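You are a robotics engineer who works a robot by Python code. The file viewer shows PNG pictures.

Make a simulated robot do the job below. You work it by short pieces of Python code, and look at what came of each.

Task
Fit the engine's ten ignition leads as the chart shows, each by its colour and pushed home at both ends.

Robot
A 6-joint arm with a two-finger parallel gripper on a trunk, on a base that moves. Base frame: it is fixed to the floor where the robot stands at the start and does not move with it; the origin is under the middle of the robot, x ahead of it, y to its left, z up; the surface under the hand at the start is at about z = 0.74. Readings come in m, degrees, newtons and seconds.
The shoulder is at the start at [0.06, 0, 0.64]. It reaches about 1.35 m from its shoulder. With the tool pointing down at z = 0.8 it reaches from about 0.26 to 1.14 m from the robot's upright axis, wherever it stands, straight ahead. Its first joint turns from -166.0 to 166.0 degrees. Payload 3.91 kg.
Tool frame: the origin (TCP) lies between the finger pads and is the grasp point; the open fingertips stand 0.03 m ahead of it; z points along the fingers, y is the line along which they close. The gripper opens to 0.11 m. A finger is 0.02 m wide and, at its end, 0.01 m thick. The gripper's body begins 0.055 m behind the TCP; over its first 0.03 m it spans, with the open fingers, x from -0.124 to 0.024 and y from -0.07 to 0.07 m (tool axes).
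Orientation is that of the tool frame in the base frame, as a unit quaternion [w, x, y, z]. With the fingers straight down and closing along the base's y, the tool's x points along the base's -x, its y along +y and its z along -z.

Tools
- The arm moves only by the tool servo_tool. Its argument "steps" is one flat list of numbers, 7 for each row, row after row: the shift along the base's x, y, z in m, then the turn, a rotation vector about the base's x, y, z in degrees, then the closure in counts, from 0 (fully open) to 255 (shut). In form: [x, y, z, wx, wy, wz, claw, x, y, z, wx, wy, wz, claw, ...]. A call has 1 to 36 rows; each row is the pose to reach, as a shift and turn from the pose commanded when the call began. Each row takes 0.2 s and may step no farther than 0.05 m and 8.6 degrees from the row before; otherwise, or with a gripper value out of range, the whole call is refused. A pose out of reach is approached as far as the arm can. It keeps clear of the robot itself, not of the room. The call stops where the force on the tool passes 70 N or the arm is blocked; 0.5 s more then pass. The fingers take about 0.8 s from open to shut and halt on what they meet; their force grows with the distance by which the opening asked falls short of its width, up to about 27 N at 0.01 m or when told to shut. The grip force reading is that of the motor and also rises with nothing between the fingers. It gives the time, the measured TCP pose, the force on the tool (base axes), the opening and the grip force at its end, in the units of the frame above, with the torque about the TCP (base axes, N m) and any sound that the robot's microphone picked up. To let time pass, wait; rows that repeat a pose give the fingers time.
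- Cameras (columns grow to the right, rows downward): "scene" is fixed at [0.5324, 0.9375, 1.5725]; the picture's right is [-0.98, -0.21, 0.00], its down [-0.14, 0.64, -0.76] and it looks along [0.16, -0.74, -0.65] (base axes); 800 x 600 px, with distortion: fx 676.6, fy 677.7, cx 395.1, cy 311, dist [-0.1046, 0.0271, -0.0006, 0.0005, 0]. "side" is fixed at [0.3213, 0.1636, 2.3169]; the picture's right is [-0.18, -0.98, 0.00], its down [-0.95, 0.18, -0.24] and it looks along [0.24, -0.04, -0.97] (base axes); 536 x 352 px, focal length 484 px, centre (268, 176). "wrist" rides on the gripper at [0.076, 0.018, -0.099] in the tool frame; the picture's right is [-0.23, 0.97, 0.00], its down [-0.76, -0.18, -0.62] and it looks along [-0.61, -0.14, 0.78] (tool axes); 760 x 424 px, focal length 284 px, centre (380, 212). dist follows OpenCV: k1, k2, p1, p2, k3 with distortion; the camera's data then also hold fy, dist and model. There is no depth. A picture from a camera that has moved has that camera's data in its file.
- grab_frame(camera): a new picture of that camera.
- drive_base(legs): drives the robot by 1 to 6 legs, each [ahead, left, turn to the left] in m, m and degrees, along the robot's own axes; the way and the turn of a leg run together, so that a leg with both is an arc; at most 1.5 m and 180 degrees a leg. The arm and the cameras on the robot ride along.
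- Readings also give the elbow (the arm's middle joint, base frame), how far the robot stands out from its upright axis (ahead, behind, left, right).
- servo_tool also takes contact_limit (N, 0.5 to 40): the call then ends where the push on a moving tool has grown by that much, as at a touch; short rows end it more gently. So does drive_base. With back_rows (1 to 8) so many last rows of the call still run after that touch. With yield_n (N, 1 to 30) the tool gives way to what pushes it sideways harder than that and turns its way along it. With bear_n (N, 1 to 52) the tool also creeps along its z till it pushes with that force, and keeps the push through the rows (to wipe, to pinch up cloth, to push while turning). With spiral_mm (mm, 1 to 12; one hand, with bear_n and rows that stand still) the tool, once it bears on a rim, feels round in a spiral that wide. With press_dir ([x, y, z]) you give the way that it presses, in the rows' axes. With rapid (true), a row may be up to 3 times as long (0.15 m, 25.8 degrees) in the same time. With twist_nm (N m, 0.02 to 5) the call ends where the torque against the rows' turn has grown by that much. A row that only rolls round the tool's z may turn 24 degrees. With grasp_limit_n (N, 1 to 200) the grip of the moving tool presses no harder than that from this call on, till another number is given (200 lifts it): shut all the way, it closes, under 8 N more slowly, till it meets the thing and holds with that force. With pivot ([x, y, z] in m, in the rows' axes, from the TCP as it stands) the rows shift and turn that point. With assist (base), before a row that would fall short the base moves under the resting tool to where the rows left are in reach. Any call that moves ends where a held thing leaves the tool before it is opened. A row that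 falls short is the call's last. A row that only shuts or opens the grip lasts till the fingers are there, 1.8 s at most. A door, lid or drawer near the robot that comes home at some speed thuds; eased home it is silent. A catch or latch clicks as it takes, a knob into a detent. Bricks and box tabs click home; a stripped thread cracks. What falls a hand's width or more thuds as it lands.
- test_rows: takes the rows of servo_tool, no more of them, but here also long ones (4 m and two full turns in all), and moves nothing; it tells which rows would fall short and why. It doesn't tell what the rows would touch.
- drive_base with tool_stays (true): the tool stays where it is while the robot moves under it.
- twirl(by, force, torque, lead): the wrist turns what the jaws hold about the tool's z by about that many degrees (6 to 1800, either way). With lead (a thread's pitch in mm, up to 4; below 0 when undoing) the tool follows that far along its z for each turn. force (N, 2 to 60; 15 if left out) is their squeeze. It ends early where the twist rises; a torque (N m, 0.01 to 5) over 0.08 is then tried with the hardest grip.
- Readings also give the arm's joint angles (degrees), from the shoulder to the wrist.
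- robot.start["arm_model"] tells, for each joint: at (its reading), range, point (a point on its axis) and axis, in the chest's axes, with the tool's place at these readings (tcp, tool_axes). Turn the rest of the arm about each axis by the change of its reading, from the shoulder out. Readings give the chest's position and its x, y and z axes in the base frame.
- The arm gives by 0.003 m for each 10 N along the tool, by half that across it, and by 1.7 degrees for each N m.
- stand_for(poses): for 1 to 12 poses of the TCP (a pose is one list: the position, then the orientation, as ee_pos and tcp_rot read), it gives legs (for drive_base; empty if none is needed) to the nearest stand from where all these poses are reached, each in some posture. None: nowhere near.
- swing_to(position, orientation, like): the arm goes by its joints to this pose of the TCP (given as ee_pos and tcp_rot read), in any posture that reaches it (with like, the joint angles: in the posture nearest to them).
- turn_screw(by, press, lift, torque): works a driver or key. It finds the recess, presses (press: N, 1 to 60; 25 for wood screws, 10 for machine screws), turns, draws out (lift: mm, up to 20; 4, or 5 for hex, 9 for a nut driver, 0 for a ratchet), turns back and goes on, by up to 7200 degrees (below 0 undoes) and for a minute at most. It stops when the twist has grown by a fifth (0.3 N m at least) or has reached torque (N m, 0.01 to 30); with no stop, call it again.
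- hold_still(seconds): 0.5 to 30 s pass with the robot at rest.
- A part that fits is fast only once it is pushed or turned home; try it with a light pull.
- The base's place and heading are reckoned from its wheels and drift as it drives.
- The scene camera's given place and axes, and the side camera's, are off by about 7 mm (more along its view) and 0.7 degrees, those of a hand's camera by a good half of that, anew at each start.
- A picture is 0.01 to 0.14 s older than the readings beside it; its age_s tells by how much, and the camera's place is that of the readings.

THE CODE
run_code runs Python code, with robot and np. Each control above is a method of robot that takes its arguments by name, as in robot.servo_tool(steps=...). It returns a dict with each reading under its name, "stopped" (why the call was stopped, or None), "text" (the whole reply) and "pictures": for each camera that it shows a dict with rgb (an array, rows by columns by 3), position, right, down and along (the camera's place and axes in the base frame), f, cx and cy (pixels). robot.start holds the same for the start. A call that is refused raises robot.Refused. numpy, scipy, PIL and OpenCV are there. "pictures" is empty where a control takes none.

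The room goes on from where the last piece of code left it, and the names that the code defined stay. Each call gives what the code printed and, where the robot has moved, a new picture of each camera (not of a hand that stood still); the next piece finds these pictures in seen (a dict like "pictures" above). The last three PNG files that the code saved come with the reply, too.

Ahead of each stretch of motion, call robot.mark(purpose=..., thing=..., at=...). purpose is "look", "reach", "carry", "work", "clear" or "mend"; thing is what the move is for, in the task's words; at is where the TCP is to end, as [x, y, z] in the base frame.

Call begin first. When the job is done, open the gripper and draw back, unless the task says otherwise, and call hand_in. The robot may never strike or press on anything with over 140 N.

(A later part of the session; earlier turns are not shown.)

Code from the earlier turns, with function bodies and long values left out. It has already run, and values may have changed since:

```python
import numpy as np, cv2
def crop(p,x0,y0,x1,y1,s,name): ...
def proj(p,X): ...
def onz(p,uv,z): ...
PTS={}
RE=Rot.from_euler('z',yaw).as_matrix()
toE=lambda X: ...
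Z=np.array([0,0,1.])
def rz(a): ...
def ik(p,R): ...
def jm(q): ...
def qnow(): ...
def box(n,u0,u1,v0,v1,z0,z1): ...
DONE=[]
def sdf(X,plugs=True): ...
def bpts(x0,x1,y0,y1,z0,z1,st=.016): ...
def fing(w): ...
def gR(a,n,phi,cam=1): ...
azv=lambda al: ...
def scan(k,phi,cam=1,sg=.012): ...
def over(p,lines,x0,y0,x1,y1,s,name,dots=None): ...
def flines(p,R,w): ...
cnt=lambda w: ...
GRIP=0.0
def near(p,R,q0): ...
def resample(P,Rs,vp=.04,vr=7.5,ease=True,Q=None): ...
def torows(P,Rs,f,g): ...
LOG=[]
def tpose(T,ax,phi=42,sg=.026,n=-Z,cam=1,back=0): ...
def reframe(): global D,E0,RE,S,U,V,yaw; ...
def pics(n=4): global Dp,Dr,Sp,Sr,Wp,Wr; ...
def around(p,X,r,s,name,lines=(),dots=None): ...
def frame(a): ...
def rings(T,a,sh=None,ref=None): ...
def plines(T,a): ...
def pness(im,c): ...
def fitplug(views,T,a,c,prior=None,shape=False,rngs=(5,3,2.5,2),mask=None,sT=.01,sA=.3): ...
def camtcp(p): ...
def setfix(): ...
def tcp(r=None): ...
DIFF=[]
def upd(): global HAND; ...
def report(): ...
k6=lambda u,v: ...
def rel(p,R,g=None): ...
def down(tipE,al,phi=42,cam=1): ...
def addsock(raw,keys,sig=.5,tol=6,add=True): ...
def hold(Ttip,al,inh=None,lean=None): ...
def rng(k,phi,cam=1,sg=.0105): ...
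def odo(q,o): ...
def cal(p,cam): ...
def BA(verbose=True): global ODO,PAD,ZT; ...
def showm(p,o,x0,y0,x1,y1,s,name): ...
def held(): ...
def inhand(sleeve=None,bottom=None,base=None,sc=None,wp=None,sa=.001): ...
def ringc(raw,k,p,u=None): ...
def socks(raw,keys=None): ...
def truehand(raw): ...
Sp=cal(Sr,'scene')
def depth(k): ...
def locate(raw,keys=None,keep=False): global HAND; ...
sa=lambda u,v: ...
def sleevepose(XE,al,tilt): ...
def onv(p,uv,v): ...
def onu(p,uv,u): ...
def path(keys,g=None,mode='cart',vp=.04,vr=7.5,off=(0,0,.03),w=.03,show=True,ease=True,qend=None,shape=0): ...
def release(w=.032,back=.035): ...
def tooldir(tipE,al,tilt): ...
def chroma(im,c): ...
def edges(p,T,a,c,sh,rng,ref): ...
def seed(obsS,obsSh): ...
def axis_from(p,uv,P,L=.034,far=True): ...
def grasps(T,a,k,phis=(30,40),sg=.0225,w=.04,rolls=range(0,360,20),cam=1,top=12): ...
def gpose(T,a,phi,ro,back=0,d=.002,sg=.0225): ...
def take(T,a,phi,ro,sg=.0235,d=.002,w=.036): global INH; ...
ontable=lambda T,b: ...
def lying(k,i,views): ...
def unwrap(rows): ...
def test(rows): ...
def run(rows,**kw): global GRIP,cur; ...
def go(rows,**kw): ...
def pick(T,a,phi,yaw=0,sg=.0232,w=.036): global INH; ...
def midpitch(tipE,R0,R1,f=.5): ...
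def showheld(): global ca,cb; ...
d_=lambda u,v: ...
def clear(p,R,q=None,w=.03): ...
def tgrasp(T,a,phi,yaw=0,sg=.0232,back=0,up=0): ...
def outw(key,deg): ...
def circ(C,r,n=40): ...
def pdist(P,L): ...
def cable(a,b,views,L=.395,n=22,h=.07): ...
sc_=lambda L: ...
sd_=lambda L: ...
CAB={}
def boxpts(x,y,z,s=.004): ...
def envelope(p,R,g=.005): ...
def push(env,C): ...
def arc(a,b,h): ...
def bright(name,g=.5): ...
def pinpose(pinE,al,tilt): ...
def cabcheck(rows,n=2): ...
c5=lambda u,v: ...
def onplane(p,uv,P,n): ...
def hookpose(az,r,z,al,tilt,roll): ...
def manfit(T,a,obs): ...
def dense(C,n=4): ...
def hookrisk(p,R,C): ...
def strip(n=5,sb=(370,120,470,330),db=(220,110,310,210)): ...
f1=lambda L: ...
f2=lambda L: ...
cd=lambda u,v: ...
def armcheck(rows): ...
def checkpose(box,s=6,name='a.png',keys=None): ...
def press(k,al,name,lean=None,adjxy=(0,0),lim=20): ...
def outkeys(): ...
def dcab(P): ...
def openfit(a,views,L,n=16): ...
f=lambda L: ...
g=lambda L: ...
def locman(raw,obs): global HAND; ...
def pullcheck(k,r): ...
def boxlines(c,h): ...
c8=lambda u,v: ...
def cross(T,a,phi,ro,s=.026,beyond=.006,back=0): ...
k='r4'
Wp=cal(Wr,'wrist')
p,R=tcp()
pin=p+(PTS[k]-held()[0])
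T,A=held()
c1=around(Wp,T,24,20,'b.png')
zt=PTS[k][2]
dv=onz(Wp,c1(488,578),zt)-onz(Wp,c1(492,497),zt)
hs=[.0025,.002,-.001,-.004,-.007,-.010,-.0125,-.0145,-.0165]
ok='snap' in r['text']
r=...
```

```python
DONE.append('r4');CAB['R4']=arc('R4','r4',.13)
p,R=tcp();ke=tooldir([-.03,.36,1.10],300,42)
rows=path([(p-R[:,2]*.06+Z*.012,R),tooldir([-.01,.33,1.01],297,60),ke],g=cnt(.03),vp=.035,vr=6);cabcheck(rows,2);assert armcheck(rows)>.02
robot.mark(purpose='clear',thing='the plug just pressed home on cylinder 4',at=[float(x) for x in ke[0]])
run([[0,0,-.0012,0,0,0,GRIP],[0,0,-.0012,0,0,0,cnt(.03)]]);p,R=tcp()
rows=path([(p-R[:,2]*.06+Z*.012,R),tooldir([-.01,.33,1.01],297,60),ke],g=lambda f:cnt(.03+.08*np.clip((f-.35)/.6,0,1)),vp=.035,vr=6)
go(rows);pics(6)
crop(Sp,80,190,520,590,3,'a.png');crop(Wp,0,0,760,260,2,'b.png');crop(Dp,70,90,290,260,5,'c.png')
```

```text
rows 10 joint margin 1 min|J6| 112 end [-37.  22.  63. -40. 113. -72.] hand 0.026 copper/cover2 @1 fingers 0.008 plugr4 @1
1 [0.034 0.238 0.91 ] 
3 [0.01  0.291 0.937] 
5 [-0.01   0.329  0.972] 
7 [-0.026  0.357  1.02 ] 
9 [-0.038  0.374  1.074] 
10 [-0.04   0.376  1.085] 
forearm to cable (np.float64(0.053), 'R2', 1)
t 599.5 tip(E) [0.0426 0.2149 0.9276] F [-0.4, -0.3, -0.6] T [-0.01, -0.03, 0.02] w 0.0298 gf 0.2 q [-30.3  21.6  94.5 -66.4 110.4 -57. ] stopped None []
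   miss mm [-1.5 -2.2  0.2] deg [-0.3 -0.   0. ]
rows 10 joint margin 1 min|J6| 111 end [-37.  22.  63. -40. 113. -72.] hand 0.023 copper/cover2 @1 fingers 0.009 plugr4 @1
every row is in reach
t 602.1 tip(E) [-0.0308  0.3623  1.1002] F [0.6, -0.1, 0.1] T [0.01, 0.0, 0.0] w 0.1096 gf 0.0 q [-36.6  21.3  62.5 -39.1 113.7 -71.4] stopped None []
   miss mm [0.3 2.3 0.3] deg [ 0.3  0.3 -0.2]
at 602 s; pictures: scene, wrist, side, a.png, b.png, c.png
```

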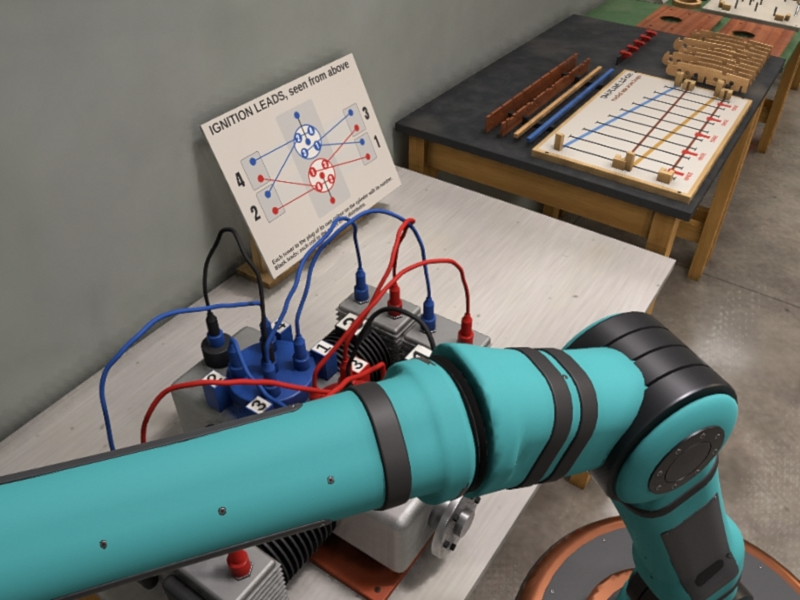

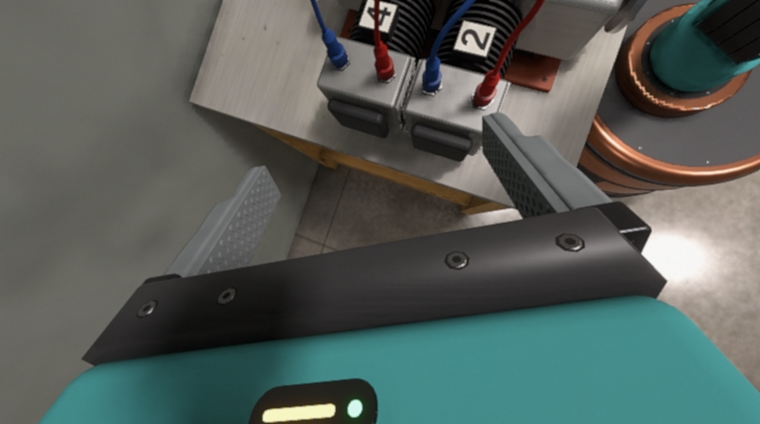

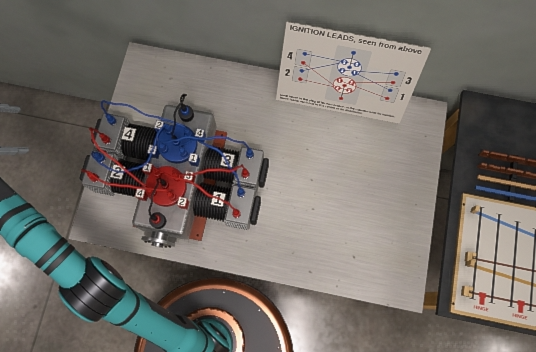

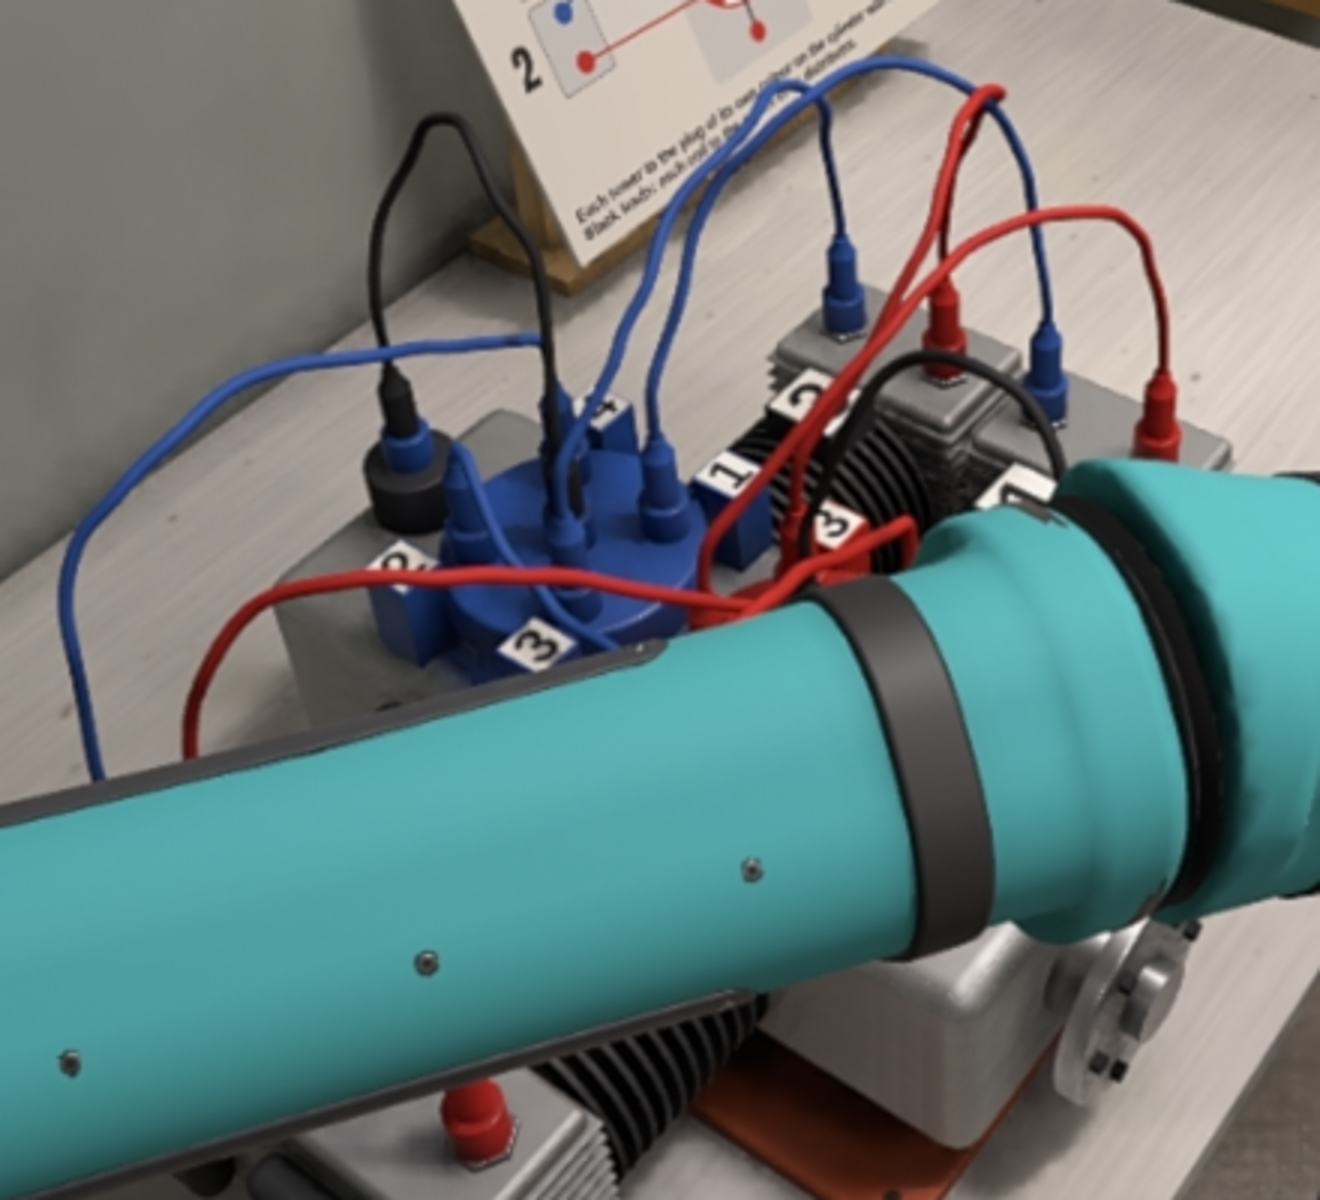

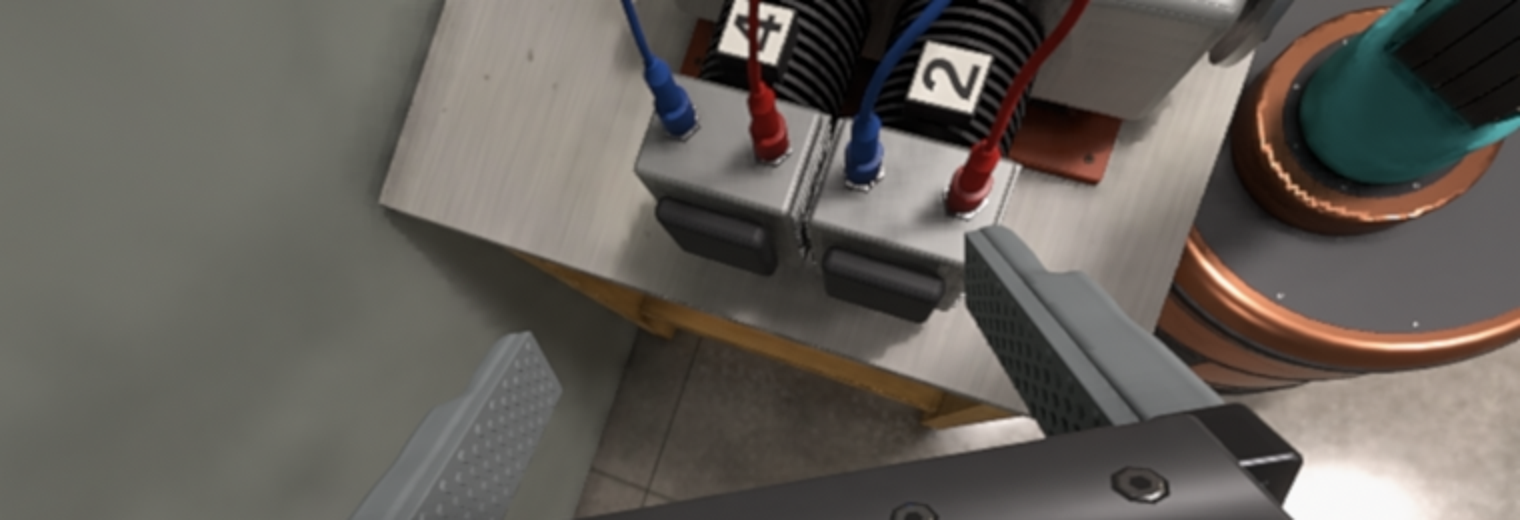

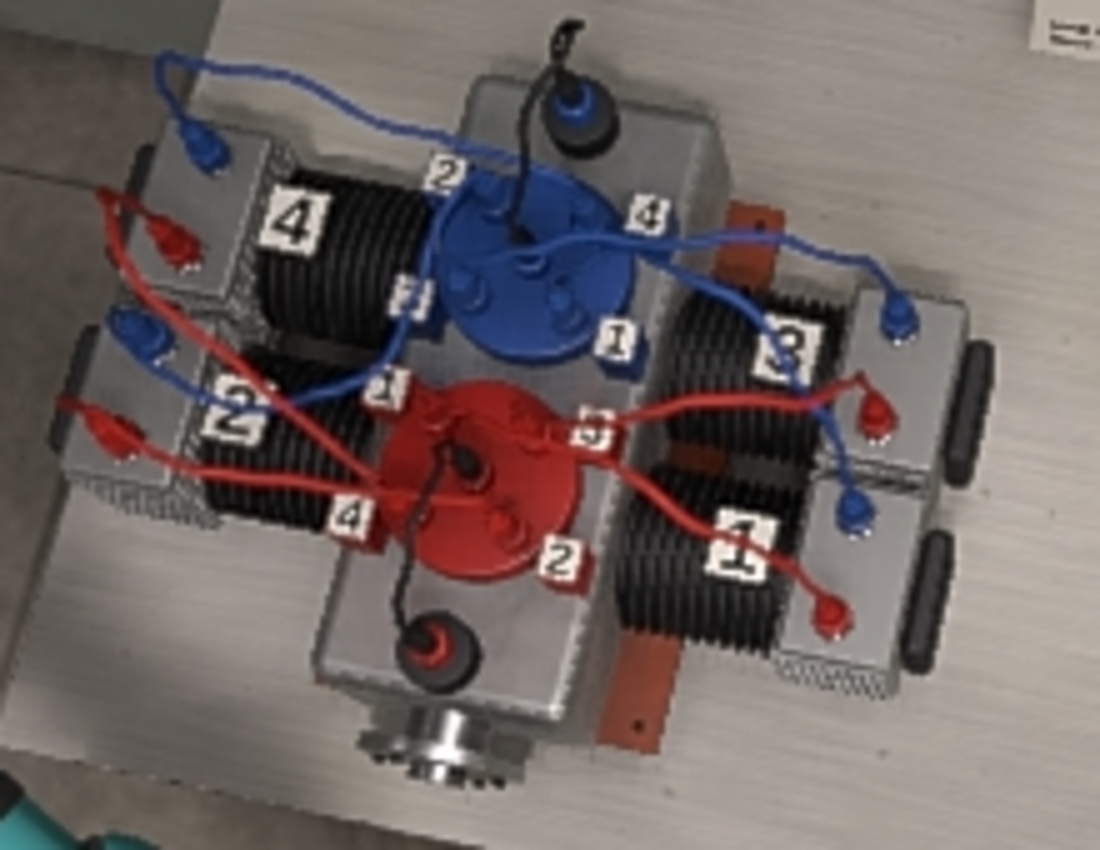

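```python
for i,r in enumerate(LOG):
    h=[l for l in r['text'].split('\n') if 'heard' in l]
    if h:
        p,R=tcp(r);G=p+R[:,2]*.03;n=min(PTS,key=lambda q:np.linalg.norm(PTS[q]-G));print(i,r['t'],h,n if np.linalg.norm(PTS[n]-G)<.05 else np.round(toE(G),3))
print(sorted(DONE),len(set(DONE)),'max |F| at call ends %.0f'%max(np.linalg.norm(r['ft_force']) for r in LOG))
crop(Sp,205,70,405,280,6,'a.png')
checkpose((310,15,520,120),7,'b.png',keys=['r4','b2','b4','r2'])
over(Sp,sum([plines(PTS[n]-Z*.012,-Z)[:3] for n in ('b3','r3','b1','r1','B1','B2','B3','B4','BC','Bcoil','R3')],[]),190,255,490,400,5,'c.png')
```

```text
8 46.7 ['heard: snap'] B2
10 50.0 ['heard: pop'] B2
21 118.7 ['heard: snap'] B2
28 137.2 ['heard: snap'] b2
35 169.2 ['heard: snap'] B4
41 184.0 ['heard: snap'] b4
49 213.8 ['heard: snap'] R4
56 230.9 ['heard: snap'] r4
64 264.3 ['heard: snap'] R2
71 280.4 ['heard: snap'] r2
78 308.1 ['heard: snap'] RC
81 311.4 ['heard: pop'] [-0.056  0.023  1.041]
87 340.1 ['heard: snap'] Rcoil
94 370.7 ['heard: snap'] B1
101 388.7 ['heard: snap'] b1
108 416.8 ['heard: snap'] BC
114 437.0 ['heard: snap'] Bcoil
122 461.6 ['heard: snap'] R3
129 480.6 ['heard: snap'] r3
137 507.0 ['heard: snap'] B3
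144 523.9 ['heard: snap'] b3
152 555.1 ['heard: snap'] R1
159 571.7 ['heard: snap'] r1
169 598.0 ['heard: snap'] r4
['B1', 'B2', 'B3', 'B4', 'BC', 'Bcoil', 'R1', 'R2', 'R3', 'R4', 'RC', 'Rcoil', 'b1', 'b2', 'b3', 'b4', 'r1', 'r2', 'r3', 'r4'] 20 max |F| at call ends 19
at 602 s; pictures: a.png, b.png, c.png
```

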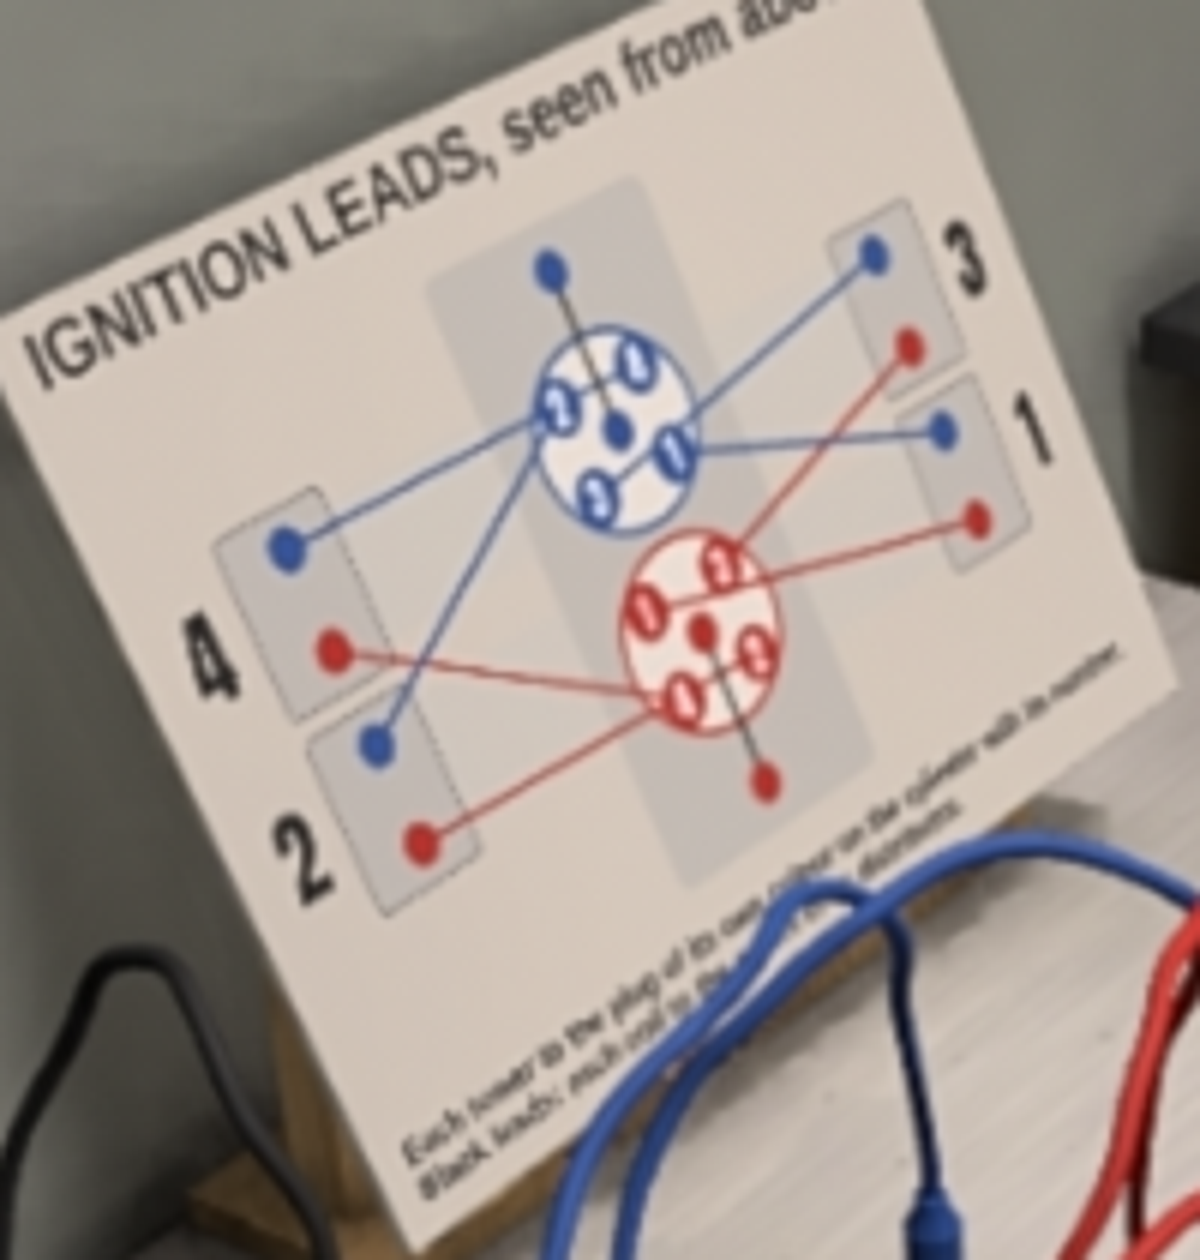

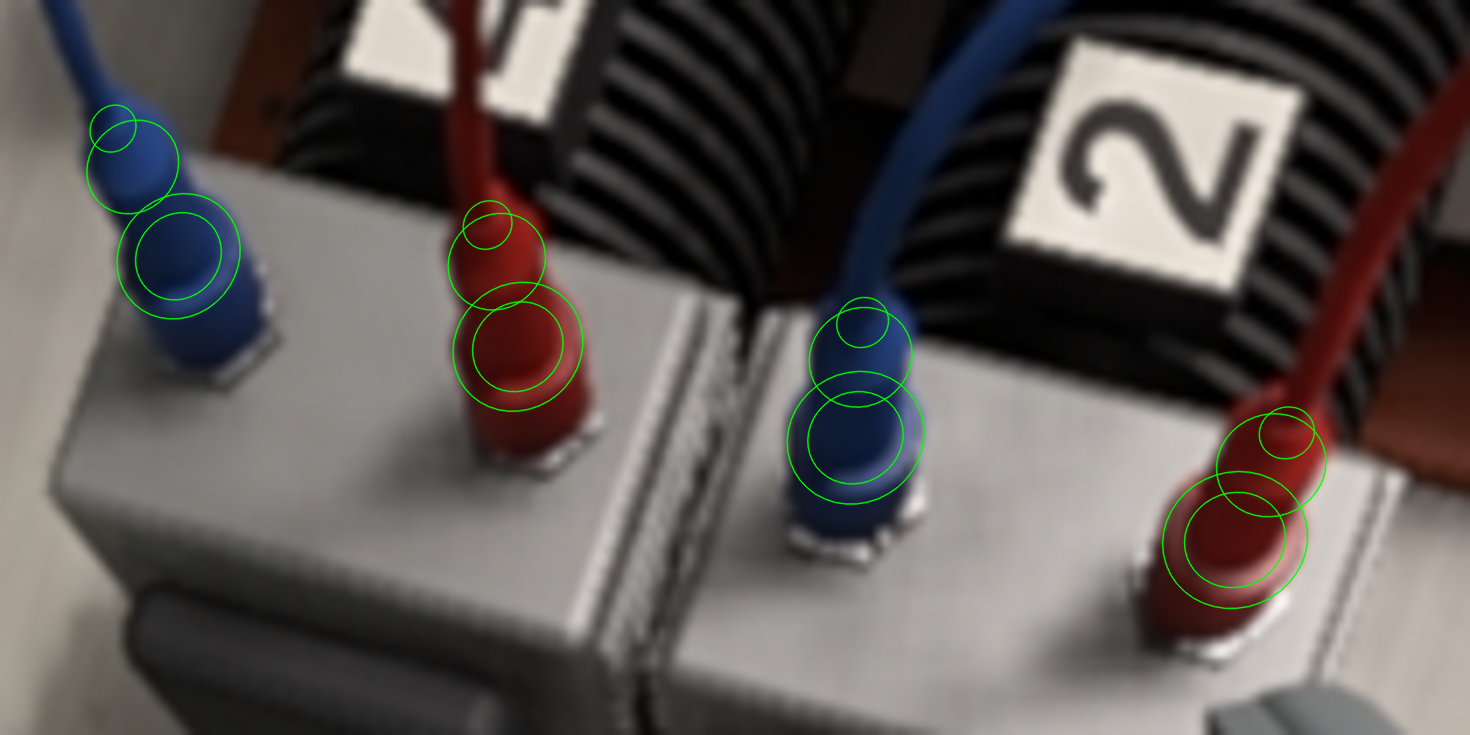

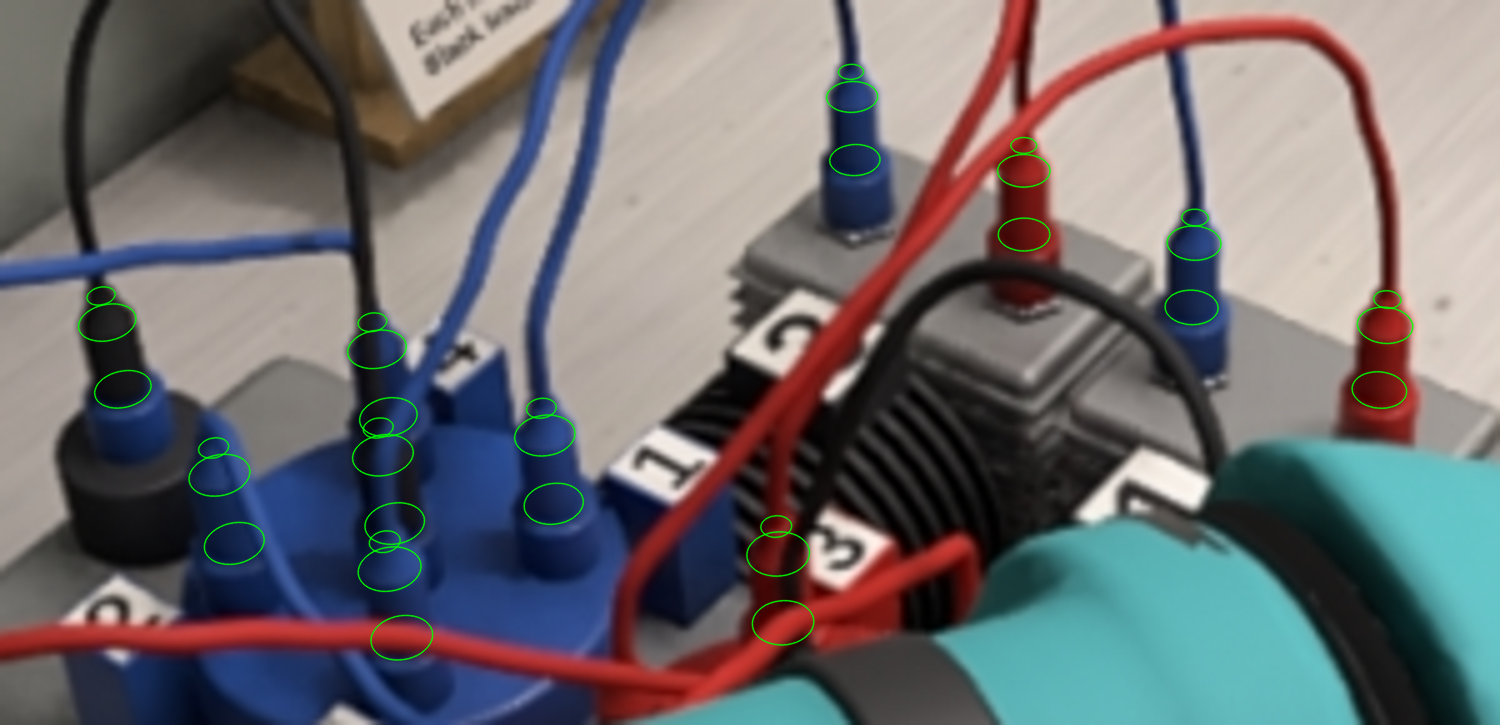

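Request:
hand_in()

```text
Handed in.
```

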